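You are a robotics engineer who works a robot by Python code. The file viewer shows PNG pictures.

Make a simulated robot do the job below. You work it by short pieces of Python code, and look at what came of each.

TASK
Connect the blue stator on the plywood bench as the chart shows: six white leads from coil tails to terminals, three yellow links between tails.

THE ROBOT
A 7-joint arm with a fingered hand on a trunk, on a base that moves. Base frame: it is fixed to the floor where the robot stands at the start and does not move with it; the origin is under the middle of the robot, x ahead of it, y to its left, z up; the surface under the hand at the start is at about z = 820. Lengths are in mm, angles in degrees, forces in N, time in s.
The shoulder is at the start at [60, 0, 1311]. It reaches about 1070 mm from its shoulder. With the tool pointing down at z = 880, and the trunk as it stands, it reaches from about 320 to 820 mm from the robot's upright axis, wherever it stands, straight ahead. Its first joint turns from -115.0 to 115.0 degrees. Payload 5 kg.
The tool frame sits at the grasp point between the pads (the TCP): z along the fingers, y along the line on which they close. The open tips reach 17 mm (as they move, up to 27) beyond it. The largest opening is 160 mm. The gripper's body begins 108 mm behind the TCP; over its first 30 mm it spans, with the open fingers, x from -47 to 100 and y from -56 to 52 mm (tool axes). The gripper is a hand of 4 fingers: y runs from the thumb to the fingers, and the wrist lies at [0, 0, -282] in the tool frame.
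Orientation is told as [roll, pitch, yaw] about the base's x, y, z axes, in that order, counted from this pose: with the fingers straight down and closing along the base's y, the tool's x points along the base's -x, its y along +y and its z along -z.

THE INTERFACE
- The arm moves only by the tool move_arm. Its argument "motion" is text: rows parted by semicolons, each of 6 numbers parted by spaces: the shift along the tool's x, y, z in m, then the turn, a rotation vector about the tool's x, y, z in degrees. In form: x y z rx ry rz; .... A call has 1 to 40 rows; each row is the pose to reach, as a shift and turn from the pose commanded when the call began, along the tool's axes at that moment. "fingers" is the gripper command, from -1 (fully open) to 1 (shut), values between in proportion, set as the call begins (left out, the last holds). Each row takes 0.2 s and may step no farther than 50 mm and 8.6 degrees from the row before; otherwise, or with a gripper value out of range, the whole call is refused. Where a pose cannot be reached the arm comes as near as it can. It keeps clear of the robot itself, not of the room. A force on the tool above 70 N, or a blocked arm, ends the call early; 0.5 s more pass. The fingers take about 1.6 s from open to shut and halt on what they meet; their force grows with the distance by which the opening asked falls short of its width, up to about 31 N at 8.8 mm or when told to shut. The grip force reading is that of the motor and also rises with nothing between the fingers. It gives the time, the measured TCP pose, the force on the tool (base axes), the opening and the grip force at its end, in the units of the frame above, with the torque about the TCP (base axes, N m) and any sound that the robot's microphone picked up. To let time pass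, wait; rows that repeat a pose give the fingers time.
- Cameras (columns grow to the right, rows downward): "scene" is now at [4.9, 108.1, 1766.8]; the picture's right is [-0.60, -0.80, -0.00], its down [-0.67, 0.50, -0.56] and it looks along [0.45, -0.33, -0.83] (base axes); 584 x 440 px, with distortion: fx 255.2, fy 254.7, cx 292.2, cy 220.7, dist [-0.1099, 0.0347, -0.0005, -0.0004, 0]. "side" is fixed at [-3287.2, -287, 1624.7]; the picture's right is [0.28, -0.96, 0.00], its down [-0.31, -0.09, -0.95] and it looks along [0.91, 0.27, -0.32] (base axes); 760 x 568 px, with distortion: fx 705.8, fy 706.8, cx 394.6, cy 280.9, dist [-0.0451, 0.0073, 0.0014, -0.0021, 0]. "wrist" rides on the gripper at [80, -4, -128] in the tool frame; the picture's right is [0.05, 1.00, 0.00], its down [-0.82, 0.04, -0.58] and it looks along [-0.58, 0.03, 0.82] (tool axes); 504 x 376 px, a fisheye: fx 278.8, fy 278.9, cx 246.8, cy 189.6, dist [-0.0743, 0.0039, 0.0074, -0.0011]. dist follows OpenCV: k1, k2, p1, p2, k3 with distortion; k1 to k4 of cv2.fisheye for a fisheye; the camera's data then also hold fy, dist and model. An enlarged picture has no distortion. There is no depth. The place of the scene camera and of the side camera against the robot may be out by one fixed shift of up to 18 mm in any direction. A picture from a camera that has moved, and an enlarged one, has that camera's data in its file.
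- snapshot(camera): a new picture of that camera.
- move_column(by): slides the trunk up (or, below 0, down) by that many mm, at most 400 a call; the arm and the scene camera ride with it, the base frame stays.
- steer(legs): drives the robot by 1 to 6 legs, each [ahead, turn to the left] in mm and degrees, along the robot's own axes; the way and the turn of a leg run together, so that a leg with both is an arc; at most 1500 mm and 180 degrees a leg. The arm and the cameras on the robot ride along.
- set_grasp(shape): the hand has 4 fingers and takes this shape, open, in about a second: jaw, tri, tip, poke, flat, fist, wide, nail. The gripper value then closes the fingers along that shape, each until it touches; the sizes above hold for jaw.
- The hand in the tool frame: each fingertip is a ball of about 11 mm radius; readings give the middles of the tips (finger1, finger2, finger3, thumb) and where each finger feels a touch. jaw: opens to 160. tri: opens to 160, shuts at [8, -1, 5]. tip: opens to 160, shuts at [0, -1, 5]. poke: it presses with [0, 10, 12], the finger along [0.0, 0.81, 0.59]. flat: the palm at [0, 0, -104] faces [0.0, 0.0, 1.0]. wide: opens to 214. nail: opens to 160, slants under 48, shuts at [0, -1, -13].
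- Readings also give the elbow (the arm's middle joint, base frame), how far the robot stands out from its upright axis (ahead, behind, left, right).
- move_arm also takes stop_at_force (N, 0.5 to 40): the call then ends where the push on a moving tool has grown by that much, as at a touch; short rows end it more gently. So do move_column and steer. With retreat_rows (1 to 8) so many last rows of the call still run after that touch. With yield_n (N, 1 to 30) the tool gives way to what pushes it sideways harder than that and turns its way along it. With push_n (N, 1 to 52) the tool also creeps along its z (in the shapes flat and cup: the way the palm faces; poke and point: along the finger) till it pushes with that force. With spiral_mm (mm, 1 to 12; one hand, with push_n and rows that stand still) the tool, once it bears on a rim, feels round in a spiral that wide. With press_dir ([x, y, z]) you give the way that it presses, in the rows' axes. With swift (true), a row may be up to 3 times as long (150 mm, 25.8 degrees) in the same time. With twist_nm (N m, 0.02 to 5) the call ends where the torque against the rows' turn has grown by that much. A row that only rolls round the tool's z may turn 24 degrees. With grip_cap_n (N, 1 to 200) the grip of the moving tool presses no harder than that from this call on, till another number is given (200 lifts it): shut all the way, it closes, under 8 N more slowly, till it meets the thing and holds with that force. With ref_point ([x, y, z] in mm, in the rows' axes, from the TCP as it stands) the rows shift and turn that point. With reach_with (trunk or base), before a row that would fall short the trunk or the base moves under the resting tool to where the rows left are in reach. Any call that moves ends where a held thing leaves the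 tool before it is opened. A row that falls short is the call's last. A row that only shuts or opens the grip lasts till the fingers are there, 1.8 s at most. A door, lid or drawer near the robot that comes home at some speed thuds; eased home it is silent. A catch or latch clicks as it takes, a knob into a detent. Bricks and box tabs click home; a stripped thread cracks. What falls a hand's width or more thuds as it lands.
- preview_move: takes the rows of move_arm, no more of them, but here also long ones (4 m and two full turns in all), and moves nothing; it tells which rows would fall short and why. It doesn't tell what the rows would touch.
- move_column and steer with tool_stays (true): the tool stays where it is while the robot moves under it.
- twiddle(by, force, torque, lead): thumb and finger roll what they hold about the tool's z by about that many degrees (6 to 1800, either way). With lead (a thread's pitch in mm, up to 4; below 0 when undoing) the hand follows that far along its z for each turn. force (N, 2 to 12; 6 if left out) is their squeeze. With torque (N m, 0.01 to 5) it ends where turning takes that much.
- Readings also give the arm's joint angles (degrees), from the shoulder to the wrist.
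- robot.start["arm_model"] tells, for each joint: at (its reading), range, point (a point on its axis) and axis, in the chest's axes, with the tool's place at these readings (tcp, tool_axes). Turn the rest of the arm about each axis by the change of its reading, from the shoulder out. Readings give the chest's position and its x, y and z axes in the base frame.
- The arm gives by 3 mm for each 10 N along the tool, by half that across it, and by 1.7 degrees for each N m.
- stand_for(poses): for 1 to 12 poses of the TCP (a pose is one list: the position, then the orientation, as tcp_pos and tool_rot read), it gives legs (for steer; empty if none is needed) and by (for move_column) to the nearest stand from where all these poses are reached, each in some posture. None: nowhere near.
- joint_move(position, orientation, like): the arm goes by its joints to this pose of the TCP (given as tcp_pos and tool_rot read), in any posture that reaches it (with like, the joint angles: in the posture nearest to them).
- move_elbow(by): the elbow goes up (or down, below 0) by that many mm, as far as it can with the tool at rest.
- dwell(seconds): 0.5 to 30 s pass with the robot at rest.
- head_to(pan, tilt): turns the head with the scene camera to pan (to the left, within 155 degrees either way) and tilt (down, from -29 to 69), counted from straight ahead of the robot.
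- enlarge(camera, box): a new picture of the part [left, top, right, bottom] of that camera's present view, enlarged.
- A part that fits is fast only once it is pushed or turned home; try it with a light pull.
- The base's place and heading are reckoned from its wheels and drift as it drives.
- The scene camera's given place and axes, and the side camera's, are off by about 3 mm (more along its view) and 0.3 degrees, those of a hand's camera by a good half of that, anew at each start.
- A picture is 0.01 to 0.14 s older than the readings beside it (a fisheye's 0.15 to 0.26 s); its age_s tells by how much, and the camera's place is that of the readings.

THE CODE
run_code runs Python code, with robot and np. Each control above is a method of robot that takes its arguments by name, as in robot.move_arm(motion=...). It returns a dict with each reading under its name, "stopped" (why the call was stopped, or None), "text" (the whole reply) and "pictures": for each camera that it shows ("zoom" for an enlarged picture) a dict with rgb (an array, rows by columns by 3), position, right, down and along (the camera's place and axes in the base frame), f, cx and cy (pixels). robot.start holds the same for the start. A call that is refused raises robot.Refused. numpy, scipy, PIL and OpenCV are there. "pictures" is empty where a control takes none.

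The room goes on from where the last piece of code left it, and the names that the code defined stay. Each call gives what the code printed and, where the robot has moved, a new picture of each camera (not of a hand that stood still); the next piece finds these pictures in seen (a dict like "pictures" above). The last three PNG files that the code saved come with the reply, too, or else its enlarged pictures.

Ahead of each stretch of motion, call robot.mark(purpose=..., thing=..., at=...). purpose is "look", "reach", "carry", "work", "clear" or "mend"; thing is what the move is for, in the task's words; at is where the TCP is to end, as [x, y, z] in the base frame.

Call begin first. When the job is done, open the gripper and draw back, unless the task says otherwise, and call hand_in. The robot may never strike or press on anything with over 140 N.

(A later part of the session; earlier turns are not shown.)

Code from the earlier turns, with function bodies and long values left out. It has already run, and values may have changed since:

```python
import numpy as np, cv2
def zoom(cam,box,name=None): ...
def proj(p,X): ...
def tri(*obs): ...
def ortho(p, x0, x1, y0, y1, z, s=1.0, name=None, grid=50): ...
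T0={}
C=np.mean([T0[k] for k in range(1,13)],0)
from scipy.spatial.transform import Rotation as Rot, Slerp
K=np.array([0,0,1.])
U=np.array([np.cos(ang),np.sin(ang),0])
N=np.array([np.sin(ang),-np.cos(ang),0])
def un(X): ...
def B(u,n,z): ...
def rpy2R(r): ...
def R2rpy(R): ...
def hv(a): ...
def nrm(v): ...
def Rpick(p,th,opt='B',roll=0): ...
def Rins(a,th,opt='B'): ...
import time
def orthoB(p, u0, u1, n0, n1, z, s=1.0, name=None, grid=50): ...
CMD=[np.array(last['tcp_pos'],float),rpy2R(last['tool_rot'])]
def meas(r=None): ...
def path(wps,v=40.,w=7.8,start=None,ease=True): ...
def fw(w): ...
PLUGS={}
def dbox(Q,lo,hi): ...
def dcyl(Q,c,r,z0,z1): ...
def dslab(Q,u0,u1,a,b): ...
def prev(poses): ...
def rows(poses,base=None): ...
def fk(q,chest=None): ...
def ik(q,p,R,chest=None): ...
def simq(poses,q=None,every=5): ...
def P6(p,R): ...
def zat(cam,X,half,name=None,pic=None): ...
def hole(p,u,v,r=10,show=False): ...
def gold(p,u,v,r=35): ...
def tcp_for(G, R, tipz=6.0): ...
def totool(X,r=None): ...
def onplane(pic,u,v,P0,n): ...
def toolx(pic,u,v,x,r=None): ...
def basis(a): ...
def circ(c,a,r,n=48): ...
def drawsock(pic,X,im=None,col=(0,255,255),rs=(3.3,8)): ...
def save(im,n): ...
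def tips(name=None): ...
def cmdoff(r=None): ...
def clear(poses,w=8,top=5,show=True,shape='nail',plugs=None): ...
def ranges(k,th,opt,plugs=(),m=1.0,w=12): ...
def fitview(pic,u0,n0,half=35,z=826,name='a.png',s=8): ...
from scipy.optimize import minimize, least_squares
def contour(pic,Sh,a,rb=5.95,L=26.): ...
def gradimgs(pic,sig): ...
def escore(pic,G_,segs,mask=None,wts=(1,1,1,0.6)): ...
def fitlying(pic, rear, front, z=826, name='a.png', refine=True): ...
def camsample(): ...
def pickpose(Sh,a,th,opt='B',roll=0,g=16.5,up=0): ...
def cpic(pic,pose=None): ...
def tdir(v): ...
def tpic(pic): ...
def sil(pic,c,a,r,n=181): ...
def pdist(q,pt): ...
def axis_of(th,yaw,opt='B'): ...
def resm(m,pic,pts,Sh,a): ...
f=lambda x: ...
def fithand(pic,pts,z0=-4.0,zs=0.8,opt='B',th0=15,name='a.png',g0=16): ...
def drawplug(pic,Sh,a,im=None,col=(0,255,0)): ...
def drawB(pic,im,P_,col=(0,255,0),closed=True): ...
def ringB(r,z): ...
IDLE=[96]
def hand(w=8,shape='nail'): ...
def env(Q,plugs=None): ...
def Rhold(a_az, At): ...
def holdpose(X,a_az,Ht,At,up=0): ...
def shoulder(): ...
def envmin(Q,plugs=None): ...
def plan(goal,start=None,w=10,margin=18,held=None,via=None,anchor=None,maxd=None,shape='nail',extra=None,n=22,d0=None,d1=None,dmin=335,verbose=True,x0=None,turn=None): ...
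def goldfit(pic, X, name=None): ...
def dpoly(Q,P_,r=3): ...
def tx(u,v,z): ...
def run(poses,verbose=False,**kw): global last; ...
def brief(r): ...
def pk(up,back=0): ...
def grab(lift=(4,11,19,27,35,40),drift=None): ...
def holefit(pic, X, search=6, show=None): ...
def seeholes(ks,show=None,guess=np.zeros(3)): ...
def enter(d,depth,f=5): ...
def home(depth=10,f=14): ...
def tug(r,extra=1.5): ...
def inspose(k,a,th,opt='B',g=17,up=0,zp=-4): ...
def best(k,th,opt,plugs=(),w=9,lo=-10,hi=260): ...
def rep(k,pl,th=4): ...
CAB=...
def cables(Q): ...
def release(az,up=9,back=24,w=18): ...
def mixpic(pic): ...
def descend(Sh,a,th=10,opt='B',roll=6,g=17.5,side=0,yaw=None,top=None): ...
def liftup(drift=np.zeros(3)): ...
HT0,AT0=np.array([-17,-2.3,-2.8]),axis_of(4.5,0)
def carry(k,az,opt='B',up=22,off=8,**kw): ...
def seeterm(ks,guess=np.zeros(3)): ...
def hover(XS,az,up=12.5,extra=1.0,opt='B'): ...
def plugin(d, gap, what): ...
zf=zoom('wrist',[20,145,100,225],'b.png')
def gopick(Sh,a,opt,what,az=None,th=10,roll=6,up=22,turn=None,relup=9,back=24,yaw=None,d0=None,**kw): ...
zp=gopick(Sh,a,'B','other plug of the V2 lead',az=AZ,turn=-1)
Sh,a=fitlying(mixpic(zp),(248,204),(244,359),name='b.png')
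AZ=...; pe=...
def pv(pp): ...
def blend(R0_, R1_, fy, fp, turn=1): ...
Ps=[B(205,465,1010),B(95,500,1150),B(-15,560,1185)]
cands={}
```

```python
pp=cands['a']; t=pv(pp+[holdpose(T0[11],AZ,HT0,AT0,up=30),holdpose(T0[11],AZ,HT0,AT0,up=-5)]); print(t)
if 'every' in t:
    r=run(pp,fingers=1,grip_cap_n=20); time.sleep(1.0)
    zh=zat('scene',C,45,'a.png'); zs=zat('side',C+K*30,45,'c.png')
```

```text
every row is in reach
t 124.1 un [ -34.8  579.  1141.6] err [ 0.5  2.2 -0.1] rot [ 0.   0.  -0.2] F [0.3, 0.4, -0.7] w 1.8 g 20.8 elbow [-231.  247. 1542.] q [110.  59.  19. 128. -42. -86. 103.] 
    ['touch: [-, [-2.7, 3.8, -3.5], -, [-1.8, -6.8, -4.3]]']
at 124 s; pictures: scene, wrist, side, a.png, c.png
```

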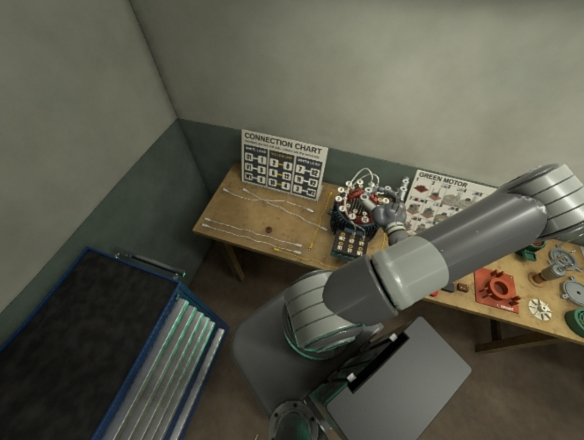

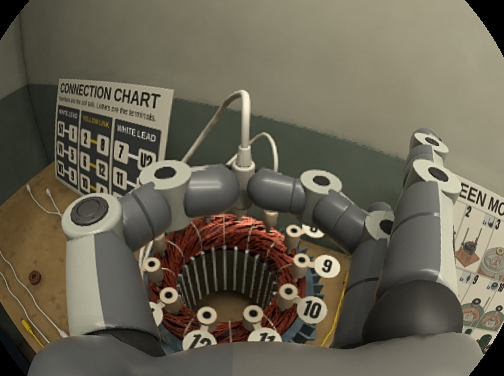

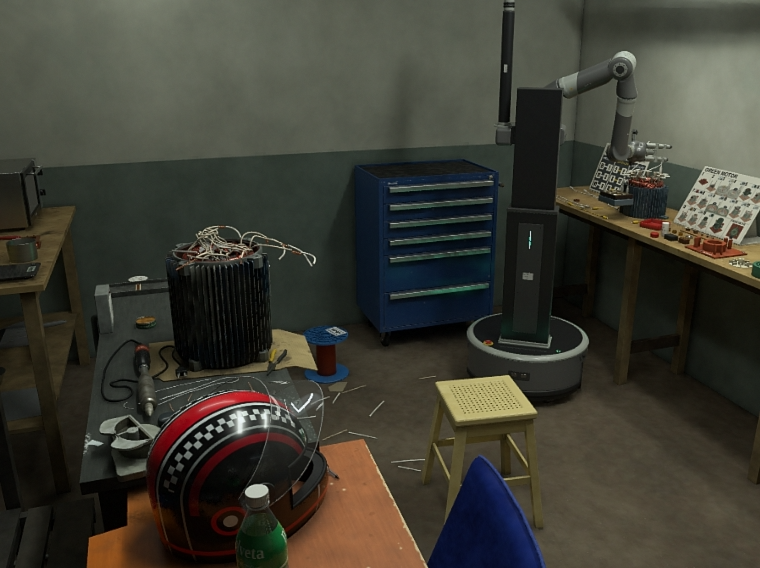

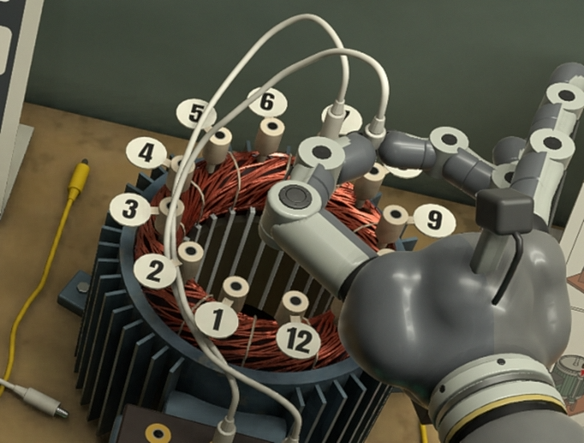

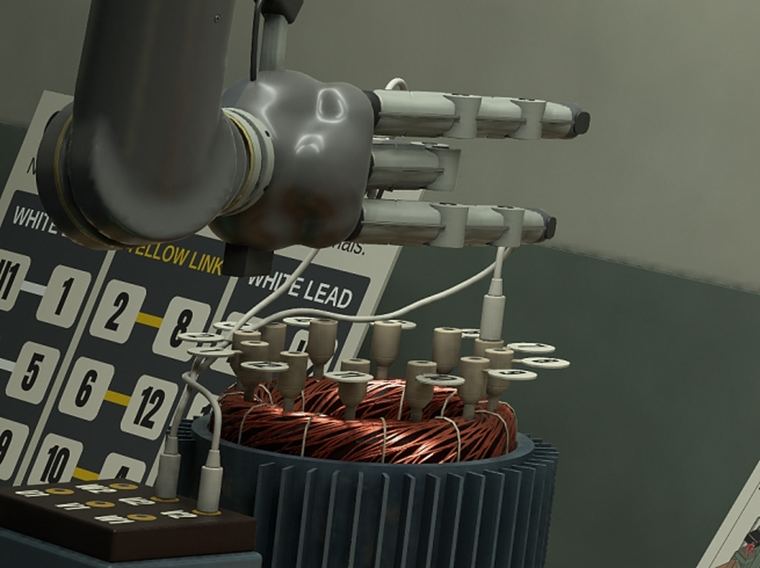

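```python
pe=holdpose(T0[11]+hv(AZ)*5,AZ,HT0,AT0,up=22)
pp=path([pe],v=18); clear(pp,8,top=3)
r=run(pp); time.sleep(0.8)
zp=zoom('wrist',[210,146,284,220],'a.png'); zh=zat('scene',C,45,'c.png')
```

```text
clear: labels-idle 23@6, tails-th 27@6, coil-idle 56@6
t 125.9 un [ -57.6  563.  1063.5] err [ 0.7  1.9 -0. ] rot [ 0.1 -0.   0.1] F [-0.4, -0.2, -0.8] w 1.8 g 20.2 elbow [-207.  308. 1479.] q [  98.   69.    4.  120.  -33. -104.  113.] 
    ['touch: [-, [-2.4, 3.3, -4.9], -, [-2.2, -7.1, -3.7]]']
at 126 s; pictures: scene, wrist, side, a.png, c.png
```

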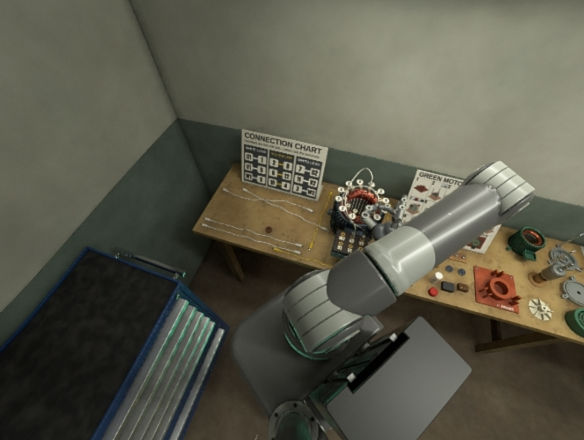

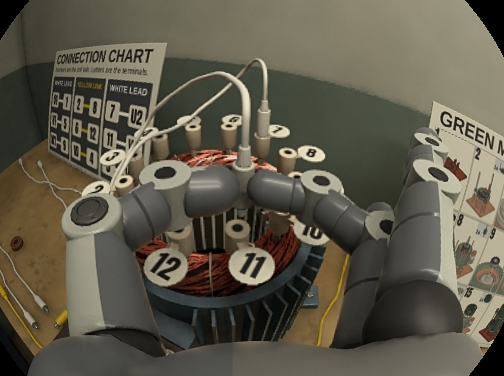

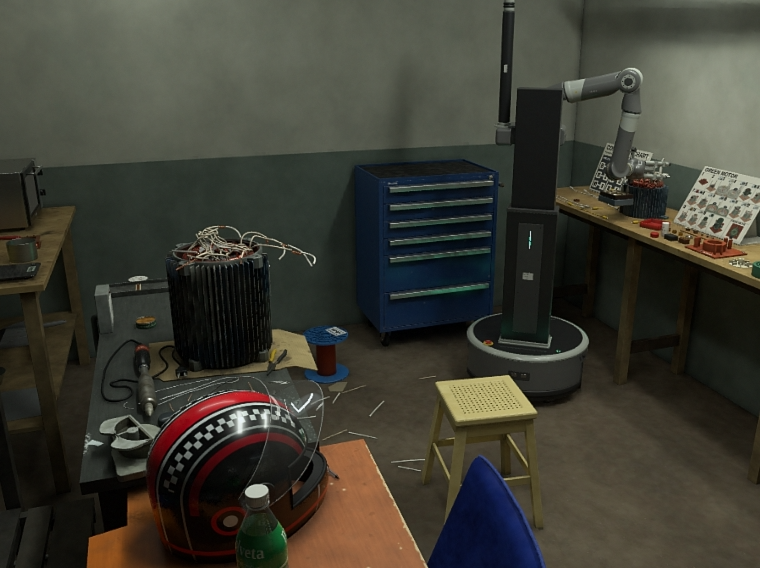

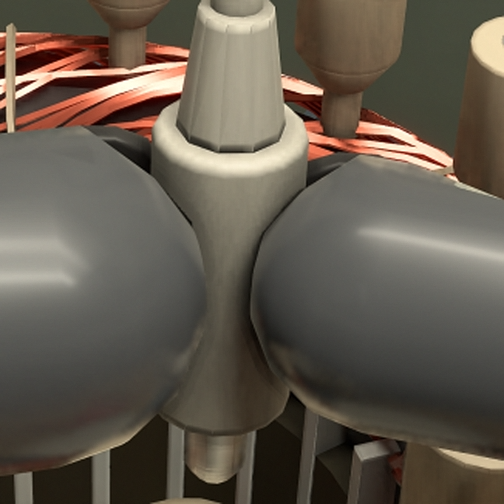

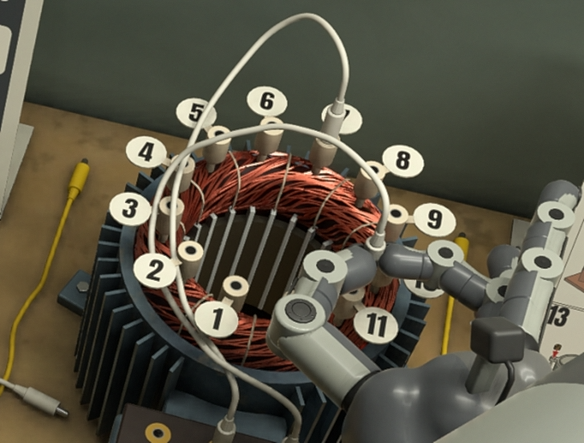

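```python
pts=dict(front=[(160,414),(183,427),(216,434),(252,430),(277,418),(289,398)],rear=[(152,138),(307,142),(163,112),(294,114),(230,180)],cone=[(197,10),(274,11)],tip=[(215,484),(192,473),(238,474),(185,452),(246,453)])
Ht,At=fithand(zp,pts,zs=2,name='b.png',th0=3,g0=17)
def seeholes(ks,show=None,guess=np.zeros(3)):
    out={}; rs=[]; pic=robot.snapshot(camera='wrist')['pictures']['wrist']
    for k in ks:
        z_=cpic(zat('wrist',T0[k],36,None,pic)); X,rad,sc_=holefit(z_,T0[k]+guess,show=show if k==ks[0] else None)
        ok=sc_>24 and 2.95<rad<3.45
        if ok: out[k]=X; rs.append(rad)
        print(k,un(X),'shift',un(X-T0[k]),'r %.2f score %.1f'%(rad,sc_),'' if ok else 'BAD')
    cam=cpic(pic)['position']; g=list(out); H=cam[2]-(T0[ks[0]]+guess)[2]
    est=[(H*(1-3.175/np.mean(rs)),1.0),(cam[2]-pic['position'][2]+0.5-guess[2],0.8)]
    if len(g)>1:
        A_=np.array([out[k] for k in g]);B_=np.array([T0[k] for k in g]); sc_=np.linalg.norm((A_-A_.mean(0))[:,:2])/np.linalg.norm((B_-B_.mean(0))[:,:2]); est.append((H*(1-1/sc_),1.2))
    dz=sum(e*w_ for e,w_ in est)/sum(w_ for e,w_ in est); print('dz',[round(e,1) for e,w_ in est],'-> %.1f'%dz,'pic minus CMD',un(pic['position']-cam)); f_=(H-dz)/H
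    if ks[0] in out: return cam+(out[ks[0]]-cam)*f_
    return T0[ks[0]]+np.mean([cam+(out[k]-cam)*f_-T0[k] for k in g],0)
def check(XS2,name='a.png'):
    zp=zoom('wrist',[210,156,284,230]); pin=CMD[0]+CMD[1]@(Ht+7*At); d=XS2-pin; print('socket',un(XS2),'offset',un(d))
    im=drawplug(tpic(zp),Ht,At); cb=cpic(zp); im=drawsock(cb,np.r_[pin[:2],XS2[2]],im,rs=(3.2,)); im=drawsock(cb,XS2,im,col=(255,0,255),rs=(3.2,)); save(im,name)
    return d*[1,1,0],-d[2]
XS=seeholes([11,12]); print(un(XS)); clear([holdpose(T0[11],AZ,Ht,At)],6,top=3)
r=hover(XS,AZ)
XS2=seeholes([11],guess=XS-T0[11]); d,gap=check(XS2)
```

```text
g 18.2 y -2.3 z -2.8 tilt 2.4 yaw 0.4 rms 1.1 pin [-25.1  -2.1  -1.7]
11 [ -56.2  556.  1024.8] shift [-0.3 -5.   0. ] r 3.21 score 30.5 
12 [ -25.   535.1 1024.8] shift [-1.2 -7.   0. ] r 0.86 score 18.0 BAD
dz [np.float64(1.5), np.float64(1.5)] -> 1.5 pic minus CMD [ 0.2  1.2 -1. ]
[ -56.7  554.8 1026.3]
clear: tails-th 6@0, labels-th 8@0, coil-th 37@0
t 126.8 un [ -56.9  558.  1057.4] err [ 0.6 -0.7  0.6] rot [0.1 0.  0. ] F [-0.3, -0.1, 0.0] w 1.8 g 19.8 elbow [-212.  306. 1468.] q [  99.   71.    4.  119.  -34. -105.  113.] 
    ['touch: [-, [-2.2, 3.8, -3.8], -, [-1.6, -7.6, -3.9]]']
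11 [ -56.2  554.2 1026.3] shift [-0.3 -6.8  1.5] r 3.16 score 23.6 BAD
numpy/_core/fromnumeric.py:3860: RuntimeWarning: Mean of empty slice.
  return _methods._mean(a, axis=axis, dtype=dtype,
numpy/_core/_methods.py:144: RuntimeWarning: invalid value encountered in scalar divide
  ret = ret.dtype.type(ret / rcount)
dz [np.float64(nan), np.float64(-0.7)] -> nan pic minus CMD [ 0.8 -0.5 -0.3]
socket [nan nan nan] offset [nan nan nan]
code20:16: RuntimeWarning: invalid value encountered in cast
  q=proj(pic,circ(X,K,r)); cv2.polylines(im,[np.round(q*16).astype(np.int32)],False,col,1,cv2.LINE_AA,4)
at 127 s; pictures: scene, wrist, side, b.png, a.png
```

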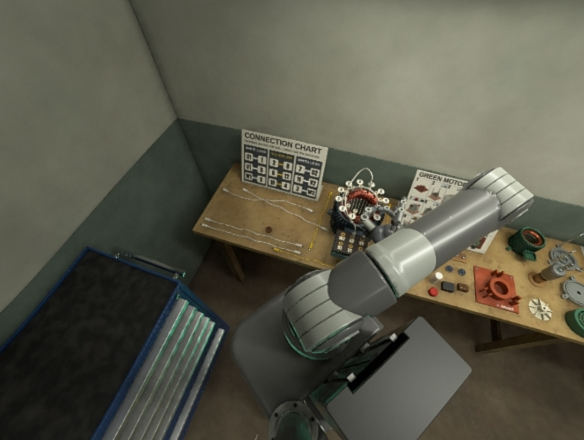

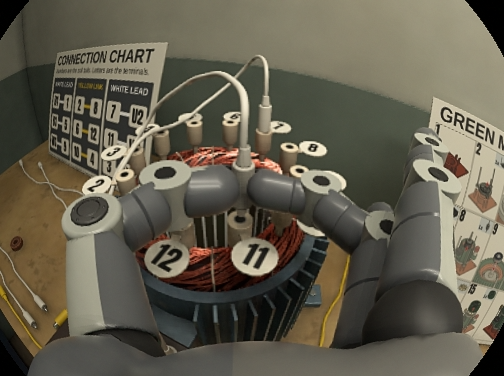

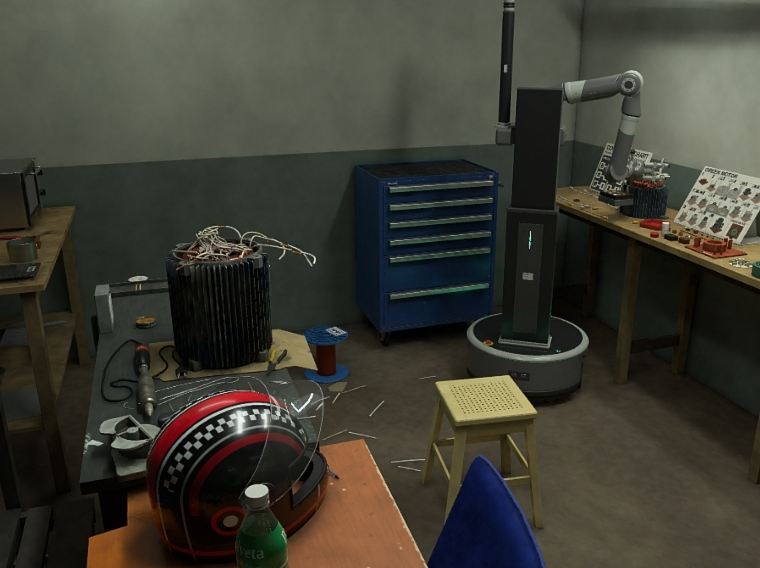

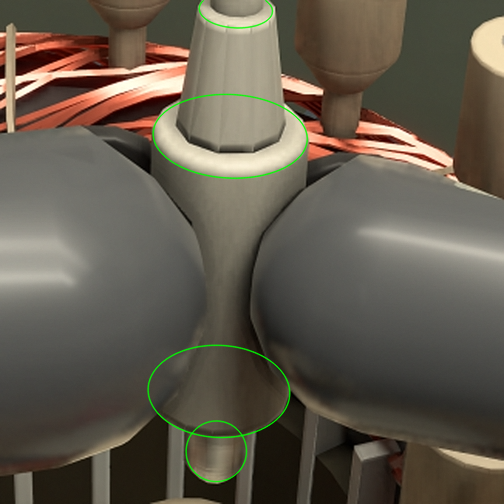

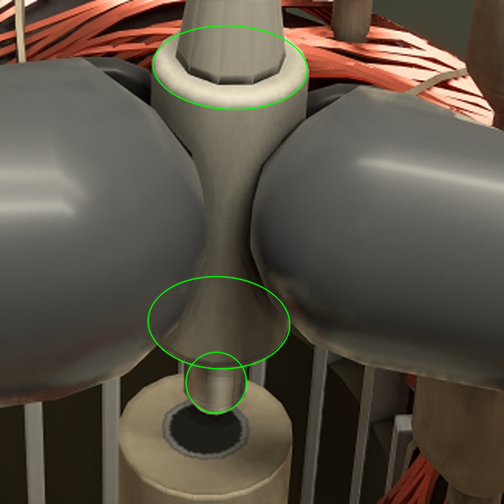

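```python
def seeholes(ks,show=None,guess=np.zeros(3)):
    out={}; rs=[]; pic=robot.snapshot(camera='wrist')['pictures']['wrist']
    for k in ks:
        z_=cpic(zat('wrist',T0[k],36,None,pic)); X,rad,sc_=holefit(z_,T0[k]+guess,show=show if k==ks[0] else None)
        ok=sc_>19 and 2.95<rad<3.45
        if ok: out[k]=X; rs.append(rad)
        print(k,un(X),'shift',un(X-T0[k]),'r %.2f score %.1f'%(rad,sc_),'' if ok else 'BAD')
    if not out: raise ValueError('no hole seen')
    cam=cpic(pic)['position']; g=list(out); H=cam[2]-(T0[ks[0]]+guess)[2]
    est=[(H*(1-3.175/np.mean(rs)),1.0),(cam[2]-pic['position'][2]+0.5-guess[2],0.8)]
    if len(g)>1:
        A_=np.array([out[k] for k in g]);B_=np.array([T0[k] for k in g]); sc_=np.linalg.norm((A_-A_.mean(0))[:,:2])/np.linalg.norm((B_-B_.mean(0))[:,:2]); est.append((H*(1-1/sc_),1.2))
    dz=sum(e*w_ for e,w_ in est)/sum(w_ for e,w_ in est); print('dz',[round(float(e),1) for e,w_ in est],'-> %.1f'%dz,'pic minus CMD',un(pic['position']-cam)); f_=(H-dz)/H
    if ks[0] in out: return cam+(out[ks[0]]-cam)*f_
    return T0[ks[0]]+np.mean([cam+(out[k]-cam)*f_-T0[k] for k in g],0)
XS2=seeholes([11],guess=XS-T0[11]); d,gap=check(XS2,'b.png')
if np.linalg.norm(d)<2.5:
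    r,ok=plugin(d,gap,'white lead into tail 11'); print(ok)
    zp=zoom('wrist',[210,152,284,226],'a.png'); zh=zat('scene',C,45,'c.png')
```

```text
11 [ -56.2  554.2 1026.3] shift [-0.3 -6.8  1.5] r 3.16 score 23.7 
dz [-0.6, -0.7] -> -0.6 pic minus CMD [ 0.8 -0.5 -0.3]
socket [ -55.9  554.8 1025.7] offset [ 0.8  0.1 -6.1]
t 128.9 un [ -55.7  558.9 1051.6] err [ 0.9  0.2 -0. ] rot [0.1 0.  0.1] F [0.6, -0.6, 1.3] w 1.8 g 19.9 elbow [-216.  310. 1461.] q [  99.   72.    4.  119.  -34. -105.  113.] STOP stopped in row 8: the force on the tool changed by as much as was aske
    ['touch: [-, [-1.7, 3.5, -3.9], -, [-2.0, -7.0, -3.7]]']
went [ 0.8  0.1 -5.2]
pin in by about 1.7
NOT IN
False
at 129 s; pictures: scene, wrist, side, b.png, a.png, c.png
```

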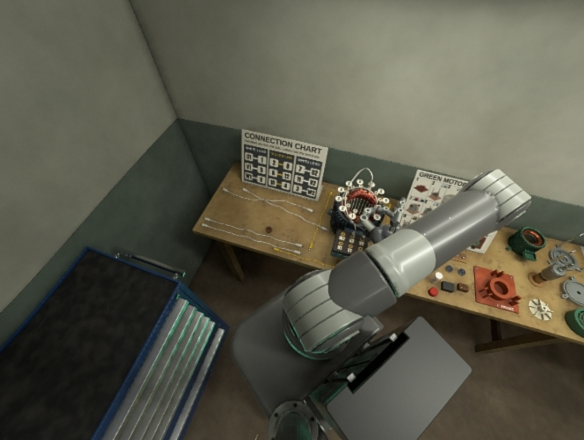

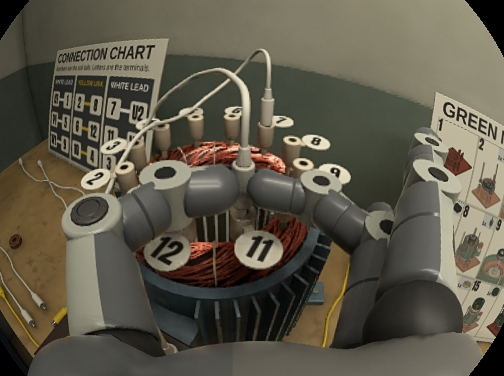

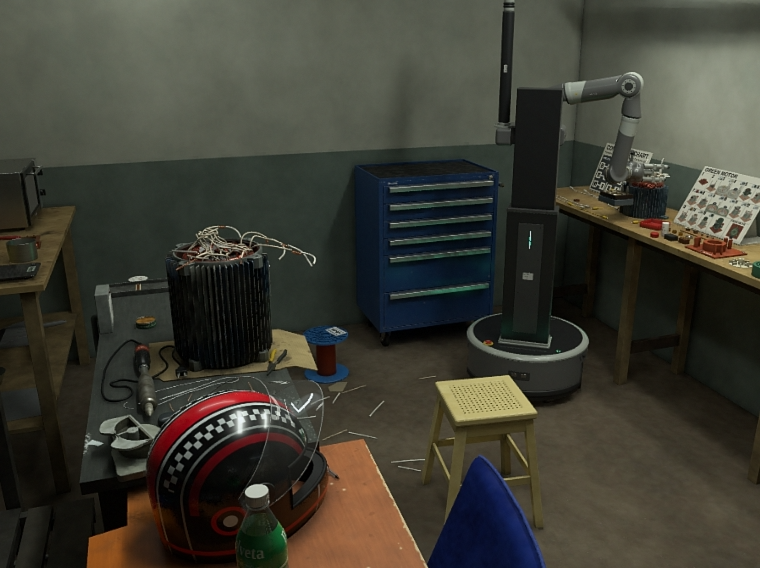

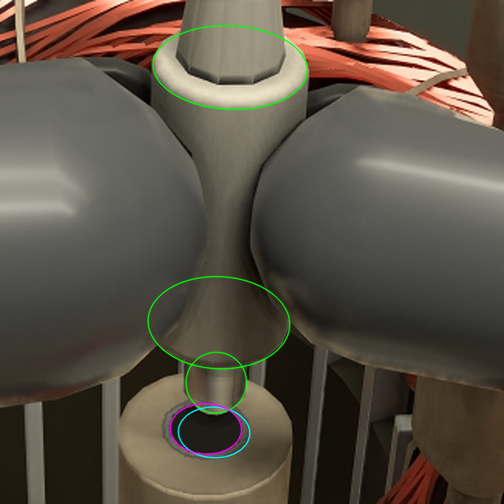

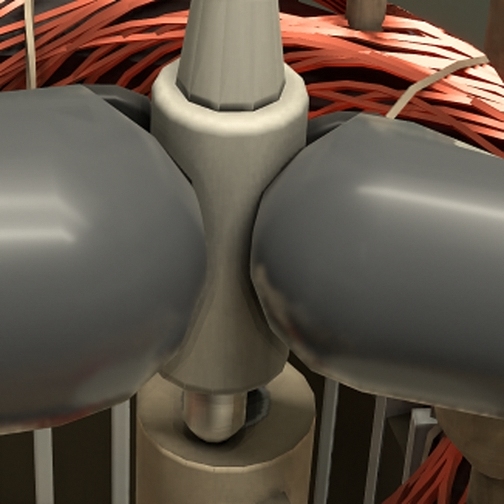

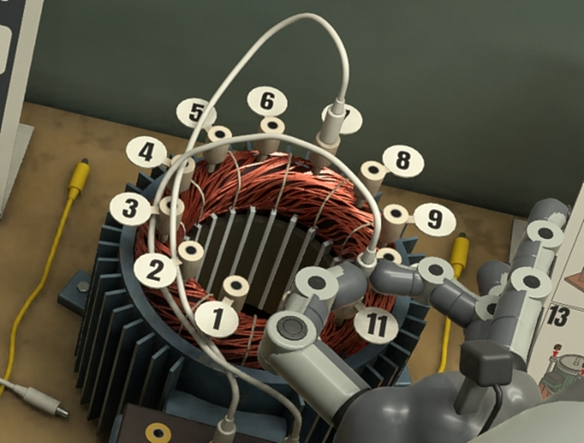

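```python
robot.mark(purpose='mend',thing='white lead into tail 11',at=[float(x) for x in CMD[0]-K*10])
p0,Rc=CMD[0].copy(),CMD[1]; d=hv(AZ+90)*1.2-hv(AZ)*2.9
r=run([(p0+K*1.5+d*0.3,Rc),(p0+K*2+d,Rc),(p0+K*1.5+d,Rc)]); time.sleep(0.4)
zp=zoom('wrist',[210,152,284,226],'a.png')
```

```text
t 129.5 un [ -55.2  564.1 1052.4] err [ 1.3  2.2 -0.7] rot [ 0.1  0.  -0.1] F [0.4, 0.4, -0.1] w 1.8 g 20.6 elbow [-212.  307. 1463.] q [  99.   71.    4.  118.  -34. -105.  113.] 
    ['touch: [-, [-2.3, 4.1, -3.6], -, [-1.6, -7.0, -3.6]]']
at 130 s; pictures: scene, wrist, side, a.png
```

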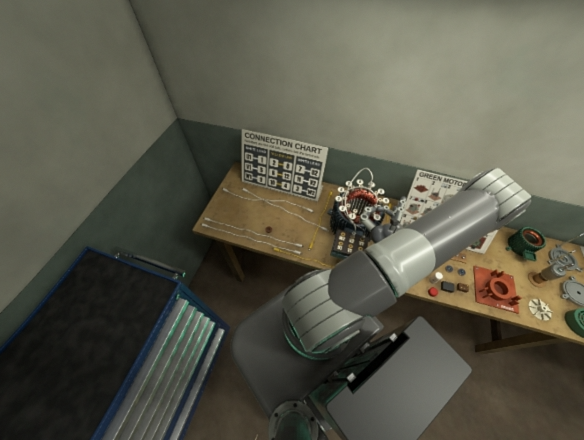

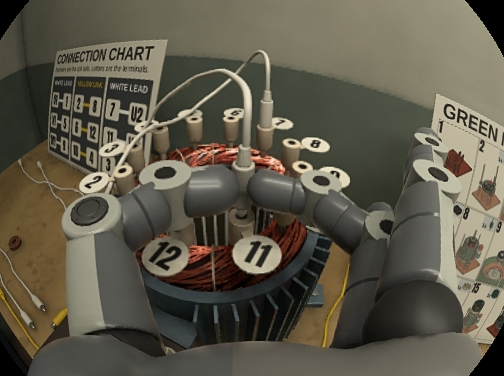

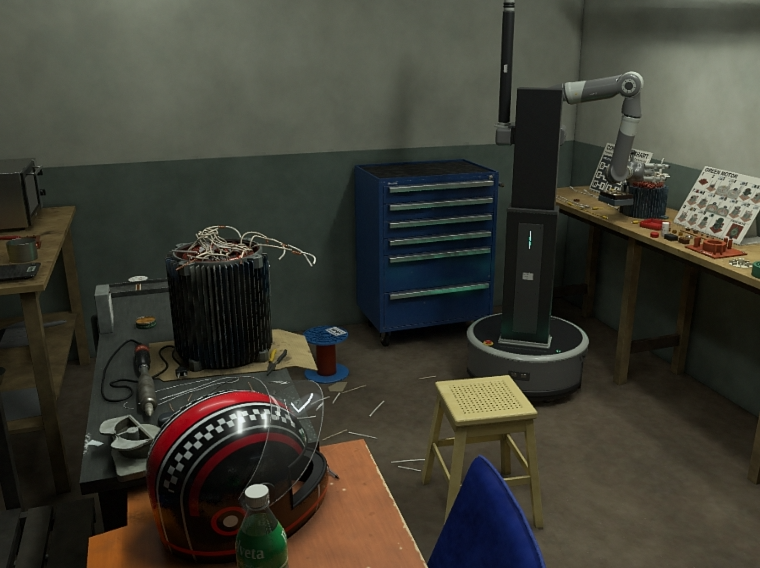

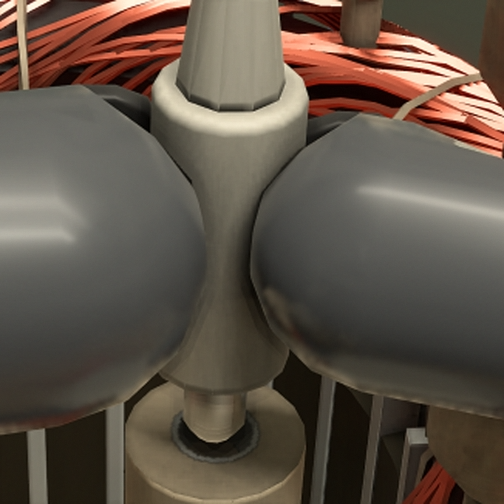

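```python
r,ok=plugin(np.zeros(3),3.6,'white lead into tail 11'); print(ok)
zp=zoom('wrist',[210,152,284,226],'a.png'); zh=zat('scene',C,45,'c.png'); zl=zat('scene',B(300,500,826),60,'b.png')
```

```text
t 131.4 un [ -56.7  563.7 1048.1] err [-0.2  1.9 -0. ] rot [ 0.1  0.  -0.1] F [0.5, -0.2, 0.6] w 1.9 g 19.8 elbow [-214.  311. 1461.] q [  99.   72.    4.  118.  -34. -105.  113.] STOP stopped in row 7: the force on the tool changed by as much as was aske
    ['touch: [-, [-2.0, 4.4, -3.3], -, [-2.9, -7.3, -4.1]]']
went [ 0.  0. -5.]
pin in by about 4.1
t 133.3 un [ -55.5  562.6 1043.6] err [1.  0.8 5.3] rot [-0.1  0.   0. ] F [0.7, 0.3, 8.2] w 2.0 g 19.6 elbow [-216.  308. 1453.] q [  99.   73.    4.  117.  -34. -105.  113.] 
    ['touch: [-, [-1.0, 4.0, -4.1], -, [-1.5, -7.0, -3.6]]', 'heard: snap']
went [ 0.   0.  -9.8]
t 134.2 un [ -55.6  562.6 1043.9] err [0.9 0.8 1.2] rot [ 0.3  0.1 -0.2] F [0.4, 0.6, -8.1] w 2.0 g 20.4 elbow [-215.  309. 1455.] q [  99.   73.    4.  117.  -34. -105.  112.] 
    ['mean force: [0.48, 1.29, -5.99]', 'touch: [-, [-0.8, 3.7, -4.0], -, [-3.2, -6.9, -4.4]]']
True
at 134 s; pictures: scene, wrist, side, a.png, c.png, b.png
```

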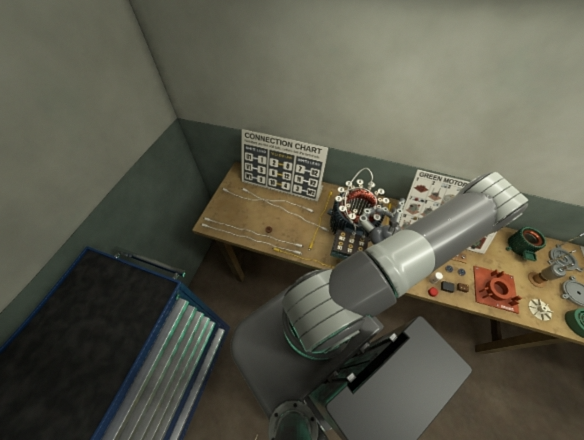

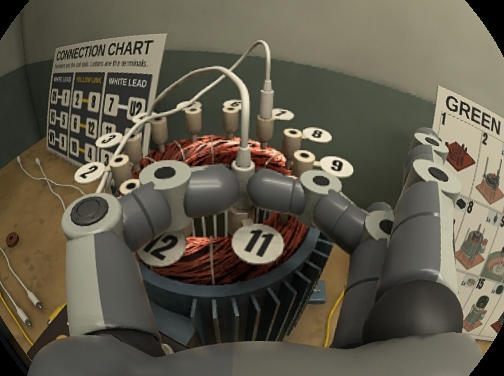

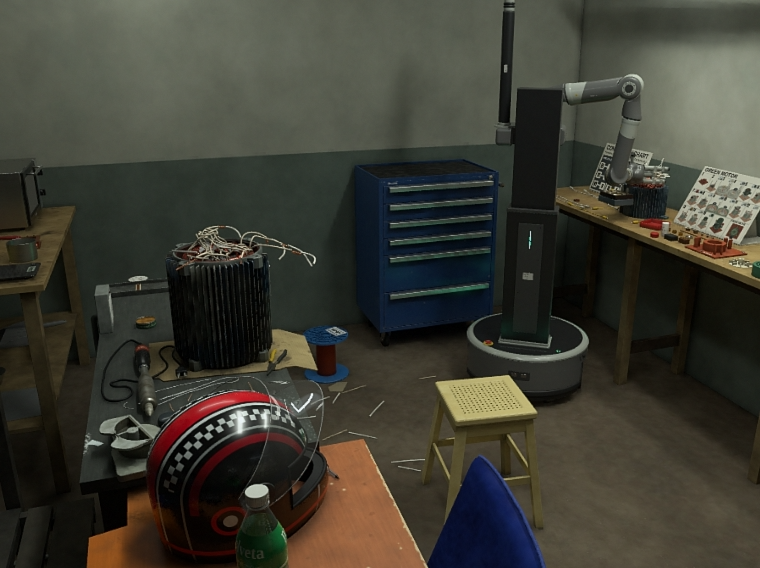

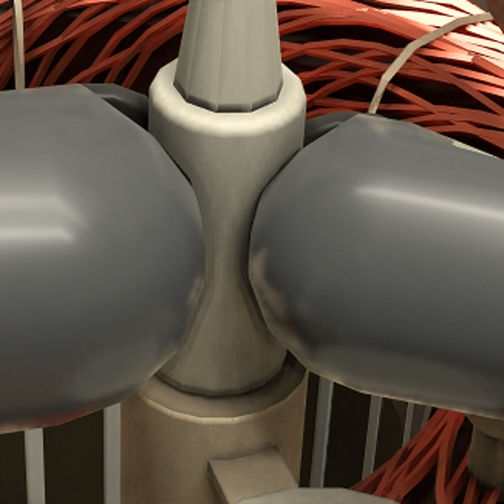

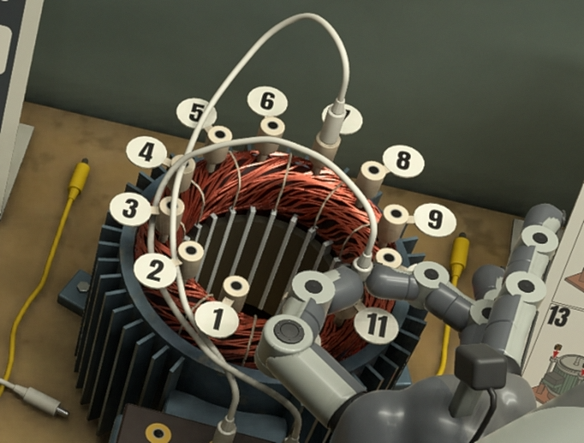

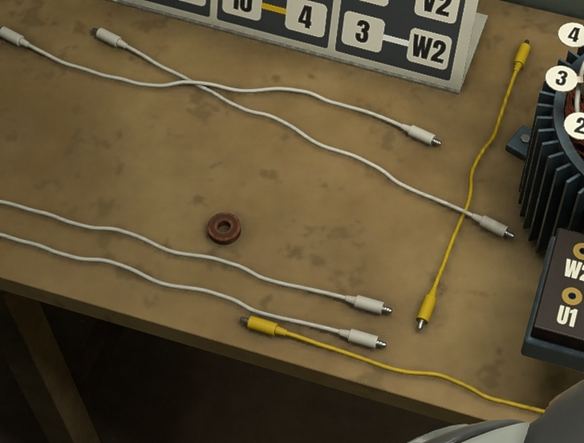

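```python
PLUGS[11]=1
CAB['11']=[(-45,476,975),(-35,480,998),(0,492,1003),(35,535,1015),(70,575,1020),(60,605,1050),(10,600,1090),(-35,580,1105),(-55,563,1085),(-56,561,1060)]
def ypath(start,goal,Ps,fr,turn,v=30,w=7):
    return path([(P_,blend(start[1],goal[1],*f,turn=turn)) for P_,f in zip(Ps,fr)]+[goal],start=start,v=v,w=w)
def pvl(*segs):
    pp=sum([list(s) for s in segs],[]); k=int(np.ceil(len(pp)/39)); q=pp[k-1::k]
    if q[-1] is not pp[-1]: q.append(pp[-1])
    return pv(q)
Sh=B(192.5,427.5,826); a=hv(215)
IDLE[0]=125
rel=release(AZ,up=14)
pg=pickpose(Sh,hv(222),8,'A',8,g=17.5,up=22)
HA,AA=HT0*[-1,1,1],axis_of(3,0,'A')
pw2=holdpose(T0['W2']+hv(105)*8,105,HA,AA,up=22); pw2e=holdpose(T0['W2'],105,HA,AA,up=-5)
for turn in (-1,1):
    p1=ypath(rel[-1],pg,[B(-30,490,1110),B(110,440,1060),B(195,430,930)],[(0.1,0.35),(0.55,0.8),(0.92,1)],turn,v=36,w=7.8)
    print(turn,len(p1),pvl(rel,p1)); clear(p1,18,top=3)
    for t2 in (-1,1):
        for fr in ([(0.25,0.1),(0.7,0.5),(0.97,0.9)],[(0.5,0.1),(0.95,0.45),(1,0.9)]):
            p2=ypath(pg,pw2,[B(200,425,920),B(150,425,1010),B(70,450,1005)],fr,t2)
            print('   then',t2,len(p2),pvl(rel,p1,p2,[pw2e])); 
```

```text
-1 22 would fall short: row 11, 12, 13, 14, 15, 16, 17, 18, 19, 20, 21, 22, 23, 24, 25, 26, 27, 28 (row 11: joint 4 at its end (1 is at the shoulder); short
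clear: table-th 22@21, plug11-f2 28@0, labels-th 33@0
   then -1 25 would fall short: row 6, 7, 8, 9, 10, 11, 12, 13, 14, 15, 16, 17, 18, 19, 20, 21, 22, 23, 24, 25, 26, 27 (row 6: joint 4 at its end (1 is at the shoul
   then -1 27 would fall short: row 6, 7, 8, 9, 10, 11, 12, 13, 14, 15, 16, 17, 18, 19, 20, 21, 22, 23, 24, 25, 26, 27, 28 (row 6: joint 4 at its end (1 is at the s
   then 1 39 would fall short: row 6, 7, 8, 9, 10, 11, 12, 13, 14, 15, 16, 17, 18, 19, 20, 32 (row 6: joint 4 at its end (1 is at the shoulder); short by 33.0 mm a
   then 1 43 would fall short: row 6, 7, 8, 9, 10, 11, 12, 13, 14, 15, 16, 17, 18, 19 (row 6: joint 4 at its end (1 is at the shoulder); short by 33.0 mm and 15.0 
1 36 every row is in reach
clear: table-th 22@35, plug11-f2 26@0, labels-th 30@0
   then -1 25 would fall short: row 28, 29, 30, 31, 32, 33, 34 (row 28: joint 1, 4, 5 at its end (1 is at the shoulder); short by 9.0 mm and 9.0 degrees; another po
   then -1 27 would fall short: row 30, 31, 32, 33, 34, 35 (row 30: joint 4 at its end (1 is at the shoulder); short by 7.0 mm and 5.0 degrees; another posture of t
   then 1 39 would fall short: row 26, 27, 28 (row 26: the arm would meet the robot's body; short by 20.0 mm and 18.0 degrees; another posture of the arm reaches t
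   then 1 43 would fall short: row 24, 25, 26, 27, 28, 29 (row 24: joint 5, 7 at its end (1 is at the shoulder); short by 3.0 mm and 2.0 degrees; another posture o
at 134 s; pictures: scene, wrist, side
```

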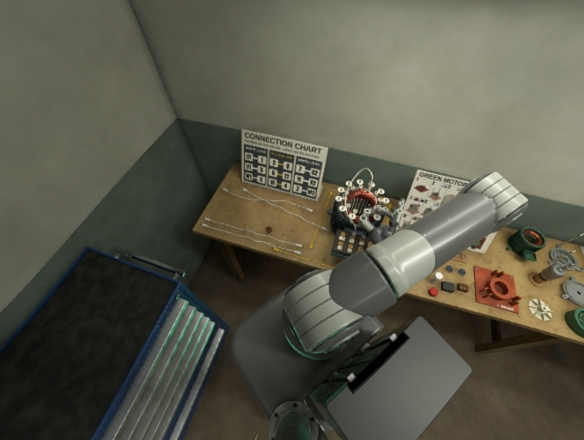

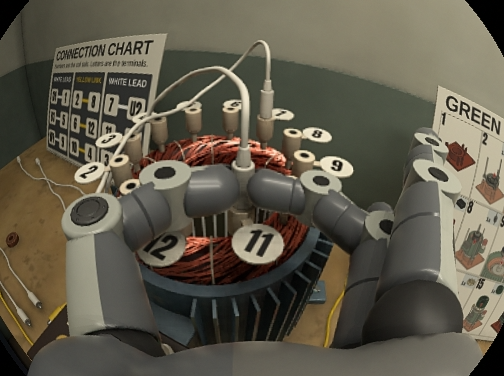

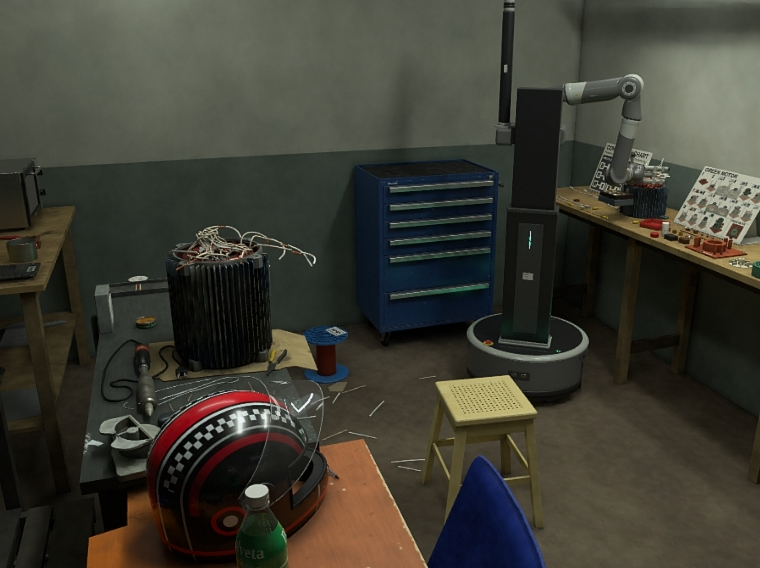

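```python
def plan(goal,start=None,w=10,margin=18,held=None,via=None,anchor=None,maxd=None,shape='nail',extra=None,n=22,d0=None,d1=None,dmin=345,verbose=True,x0=None,turn=None,lead=None):
    p0,Ra=start or tuple(CMD); p1,Rb=goal
    C_,r_,nm=hand(w,shape); sel=np.arange(len(r_))[::2]; C_=C_[sel]; r_=r_[sel]+1
    if held is not None:
        C_=np.vstack([C_,held[0]+held[1]*7,held[0]-held[1]*3]); r_=np.r_[r_,3,6]
    wv=Rot.from_matrix(Rb@Ra.T).as_rotvec()
    if turn is not None and np.sign(wv[2])!=np.sign(turn): wv=wv/np.linalg.norm(wv)*(np.linalg.norm(wv)-2*np.pi)
    if lead is not None:
        dy=(np.arctan2(Rb[1,1],Rb[0,1])-np.arctan2(Ra[1,1],Ra[0,1]))%(2*np.pi)
        if (turn is None and dy>np.pi) or (turn is not None and turn<0): dy-=2*np.pi
        wp_=Rot.from_matrix(Rot.from_rotvec(-K*dy).as_matrix()@Rb@Ra.T).as_rotvec()
    sh=shoulder(); M=np.stack([U,N,K],1)
    def curve(x,t):
        t=t[:,None]; b=[5*t*(1-t)**4,10*t**2*(1-t)**3,10*t**3*(1-t)**2,5*t**4*(1-t)]
        X=x[:12].reshape(4,3)*30
        P=p0+(p1-p0)*t+sum(b[i]*X[i] for i in range(4))
        Wr=3*t*(1-t)**2*x[12:15]*0.2+3*t**2*(1-t)*x[15:18]*0.2
        if lead is None: R=Rot.from_rotvec(t*wv)
        else: R=Rot.from_rotvec((t+lead*t*(1-t))*dy*K)*Rot.from_rotvec((t-lead*t*(1-t))*wp_)
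        return P,Rot.from_rotvec(Wr)*R*Rot.from_matrix(Ra)
    t=np.linspace(0,1,n)
    def dists(P,R):
        W=np.einsum('nij,kj->nki',R.as_matrix(),C_)+P[:,None]; Q=(W@M).reshape(-1,3)
        d=envmin(Q)
        if extra is not None: d=np.minimum(d,extra(Q))
        return d.reshape(len(P),-1)-r_
    de=dists(*curve(np.zeros(18),np.array([0.,1.])))
    def res(x):
        P,R=curve(x,t); d=dists(P,R)
        s0=np.linalg.norm(P-p0,axis=1)[:,None]; s1=np.linalg.norm(P-p1,axis=1)[:,None]
        mg=np.minimum(margin,np.minimum(de[0]+0.5*s0,de[1]+0.5*s1))
        out=[np.sqrt((np.maximum(mg-d,0)**2).sum(1)+1e-6)*0.6]
        wr_=(P-282*R.as_matrix()[:,:,2])@M; dw=np.linalg.norm(wr_-sh,axis=1)
        out+=[np.maximum(dmin-dw,0)*0.4,np.maximum(dw-765,0)*0.4,np.maximum(215-np.hypot(wr_[:,0],wr_[:,1]),0)*0.4]
        out+=[np.diff(P,axis=0).ravel()*0.05,np.diff(P,2,axis=0).ravel()*0.25,np.degrees((R[:-1].inv()*R[1:]).magnitude())*0.25,x[12:]*(0.3 if lead is None else 2.0)]
        if anchor is not None: out.append(np.maximum(np.linalg.norm(P-anchor,axis=1)-maxd,0)*0.5)
        if via is not None:
            for tv,pv_,wt_ in via: out.append((curve(x,np.array([tv]))[0][0]-pv_)*wt_)
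        if d0 is not None: out.append((nrm(P[1]-P[0])-nrm(d0))*6)
        if d1 is not None: out.append((nrm(P[-1]-P[-2])-nrm(d1))*6)
        return np.concatenate(out)
    best_=None
    for xi in ([x0] if x0 is not None else [np.r_[np.tile([0,0,z_],4),np.zeros(6)] for z_ in (0.5,3.)]):
        s=least_squares(res,xi,max_nfev=25)
        if best_ is None or s.cost<best_.cost: best_=s
    P,R=curve(best_.x,np.linspace(0,1,60))
    if verbose: print('cost %.1f'%best_.cost,'mid',[un(P[i]).round().tolist() for i in (15,30,45)])
    return [(P[i],R[i].as_matrix()) for i in range(1,60)]
IDLE[0]=96; P2={}
for ld in (0.5,0.95):
    P2[ld]=path(plan(pw2,start=pg,w=8,held=(HA,AA),extra=cables,turn=-1,lead=ld,d0=K,d1=-K*0.5-hv(105)*0.5),start=pg,v=28,w=6.8); clear(P2[ld],8,top=3)
IDLE[0]=125; P1={}
for turn,ld in ((-1,None),(-1,-0.5),(1,-0.5)):
    p1=path(plan(pg,start=rel[-1],w=18,extra=cables,turn=turn,lead=ld,d0=hv(AZ)+K*0.6,d1=-K),start=rel[-1],v=36,w=7.8); P1[turn,ld]=p1
    print(turn,ld,len(p1),pvl(rel,p1)); clear(p1,18,top=3)
    for k in P2: print('   then',k,pvl(rel,p1,P2[k],[pw2e]))
```

```text
cost 51.5 mid [[192.0, 444.0, 886.0], [156.0, 493.0, 927.0], [89.0, 492.0, 970.0]]
clear: board-th 19@16, stator-th 20@16, plugU2-th 20@24
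cost 57.2 mid [[188.0, 443.0, 886.0], [147.0, 493.0, 930.0], [82.0, 495.0, 971.0]]
clear: plugU2-th 20@26, board-th 20@17, stator-th 21@17
cost 45.2 mid [[-25.0, 518.0, 1055.0], [70.0, 475.0, 1013.0], [163.0, 438.0, 935.0]]
-1 None 20 every row is in reach
clear: labels-th 18@6, board-idle 19@9, table-th 22@19
   then 0.5 would fall short: row 20, 21, 22, 23, 24, 25, 26 (row 20: joint 1, 7 at its end (1 is at the shoulder); short by 14.0 mm and 11.0 degrees; another pos
   then 0.95 would fall short: row 20, 21, 22, 23, 24, 25, 26, 27 (row 20: joint 1, 7 at its end (1 is at the shoulder); short by 8.0 mm and 5.0 degrees; another p
cost 59.7 mid [[-58.0, 538.0, 1046.0], [23.0, 516.0, 1042.0], [143.0, 464.0, 983.0]]
-1 -0.5 21 every row is in reach
clear: labels-f2 18@10, plug11-f2 18@6, tails-th 19@6
   then 0.5 every row is in reach
   then 0.95 would fall short: row 24, 25, 26, 27, 28 (row 24: joint 5, 7 at its end (1 is at the shoulder); short by 10.0 mm and 6.0 degrees; another posture of t
cost 130.8 mid [[-24.0, 431.0, 1072.0], [74.0, 386.0, 1027.0], [165.0, 406.0, 943.0]]
1 -0.5 35 every row is in reach
clear: labels-idle 17@12, plug11-idle 17@7, tails-idle 21@10
   then 0.5 every row is in reach
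   then 0.95 every row is in reach
at 134 s; pictures: scene, wrist, side
```

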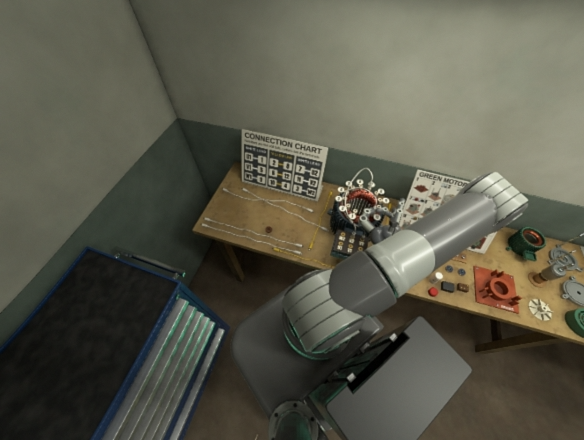

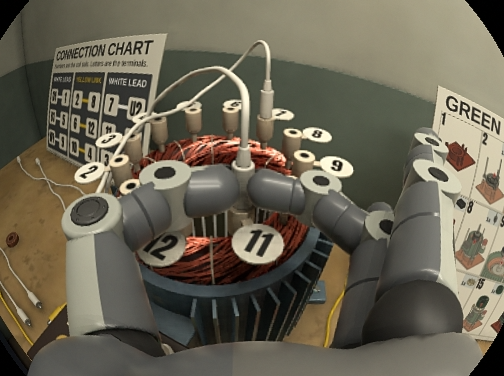

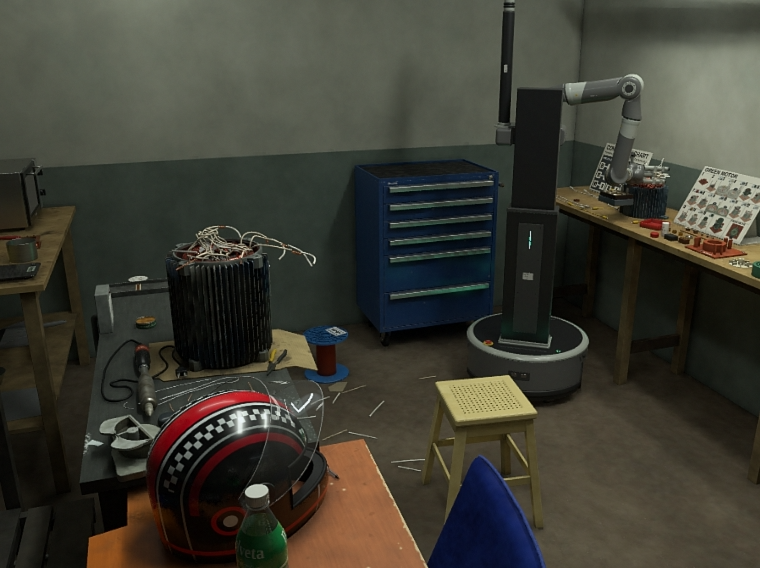

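```python
robot.mark(purpose='clear',thing='white lead at tail 11',at=[float(x) for x in rel[-1][0]]); r=run(rel,fingers=fw(18))
robot.mark(purpose='reach',thing='third white lead',at=[float(x) for x in pg[0]-K*22]); r=run(P1[1,-0.5]); time.sleep(0.3)
zp=zat('wrist',Sh-13*a,50,'a.png')
```

```text
t 135.9 un [ -65.3  540.2 1057. ] err [1.3 0.2 0.3] rot [ 0.2  0.1 -0.1] F [-0.2, 0.0, -0.6] w 17.9 g 0.1 elbow [-219.  305. 1466.] q [ 100.   71.    2.  120.  -34. -108.  114.] 
t 143.3 un [209.6 422.4 843.6] err [ 0.6 -0.9 -0.2] rot [ 0.2 -0.   0.4] F [-0.7, -0.2, -0.2] w 17.9 g 0.1 elbow [ 321.  293. 1472.] q [   5.   70.  -26.  106. -120.  -33.  -12.]
at 143 s; pictures: scene, wrist, side, a.png
```

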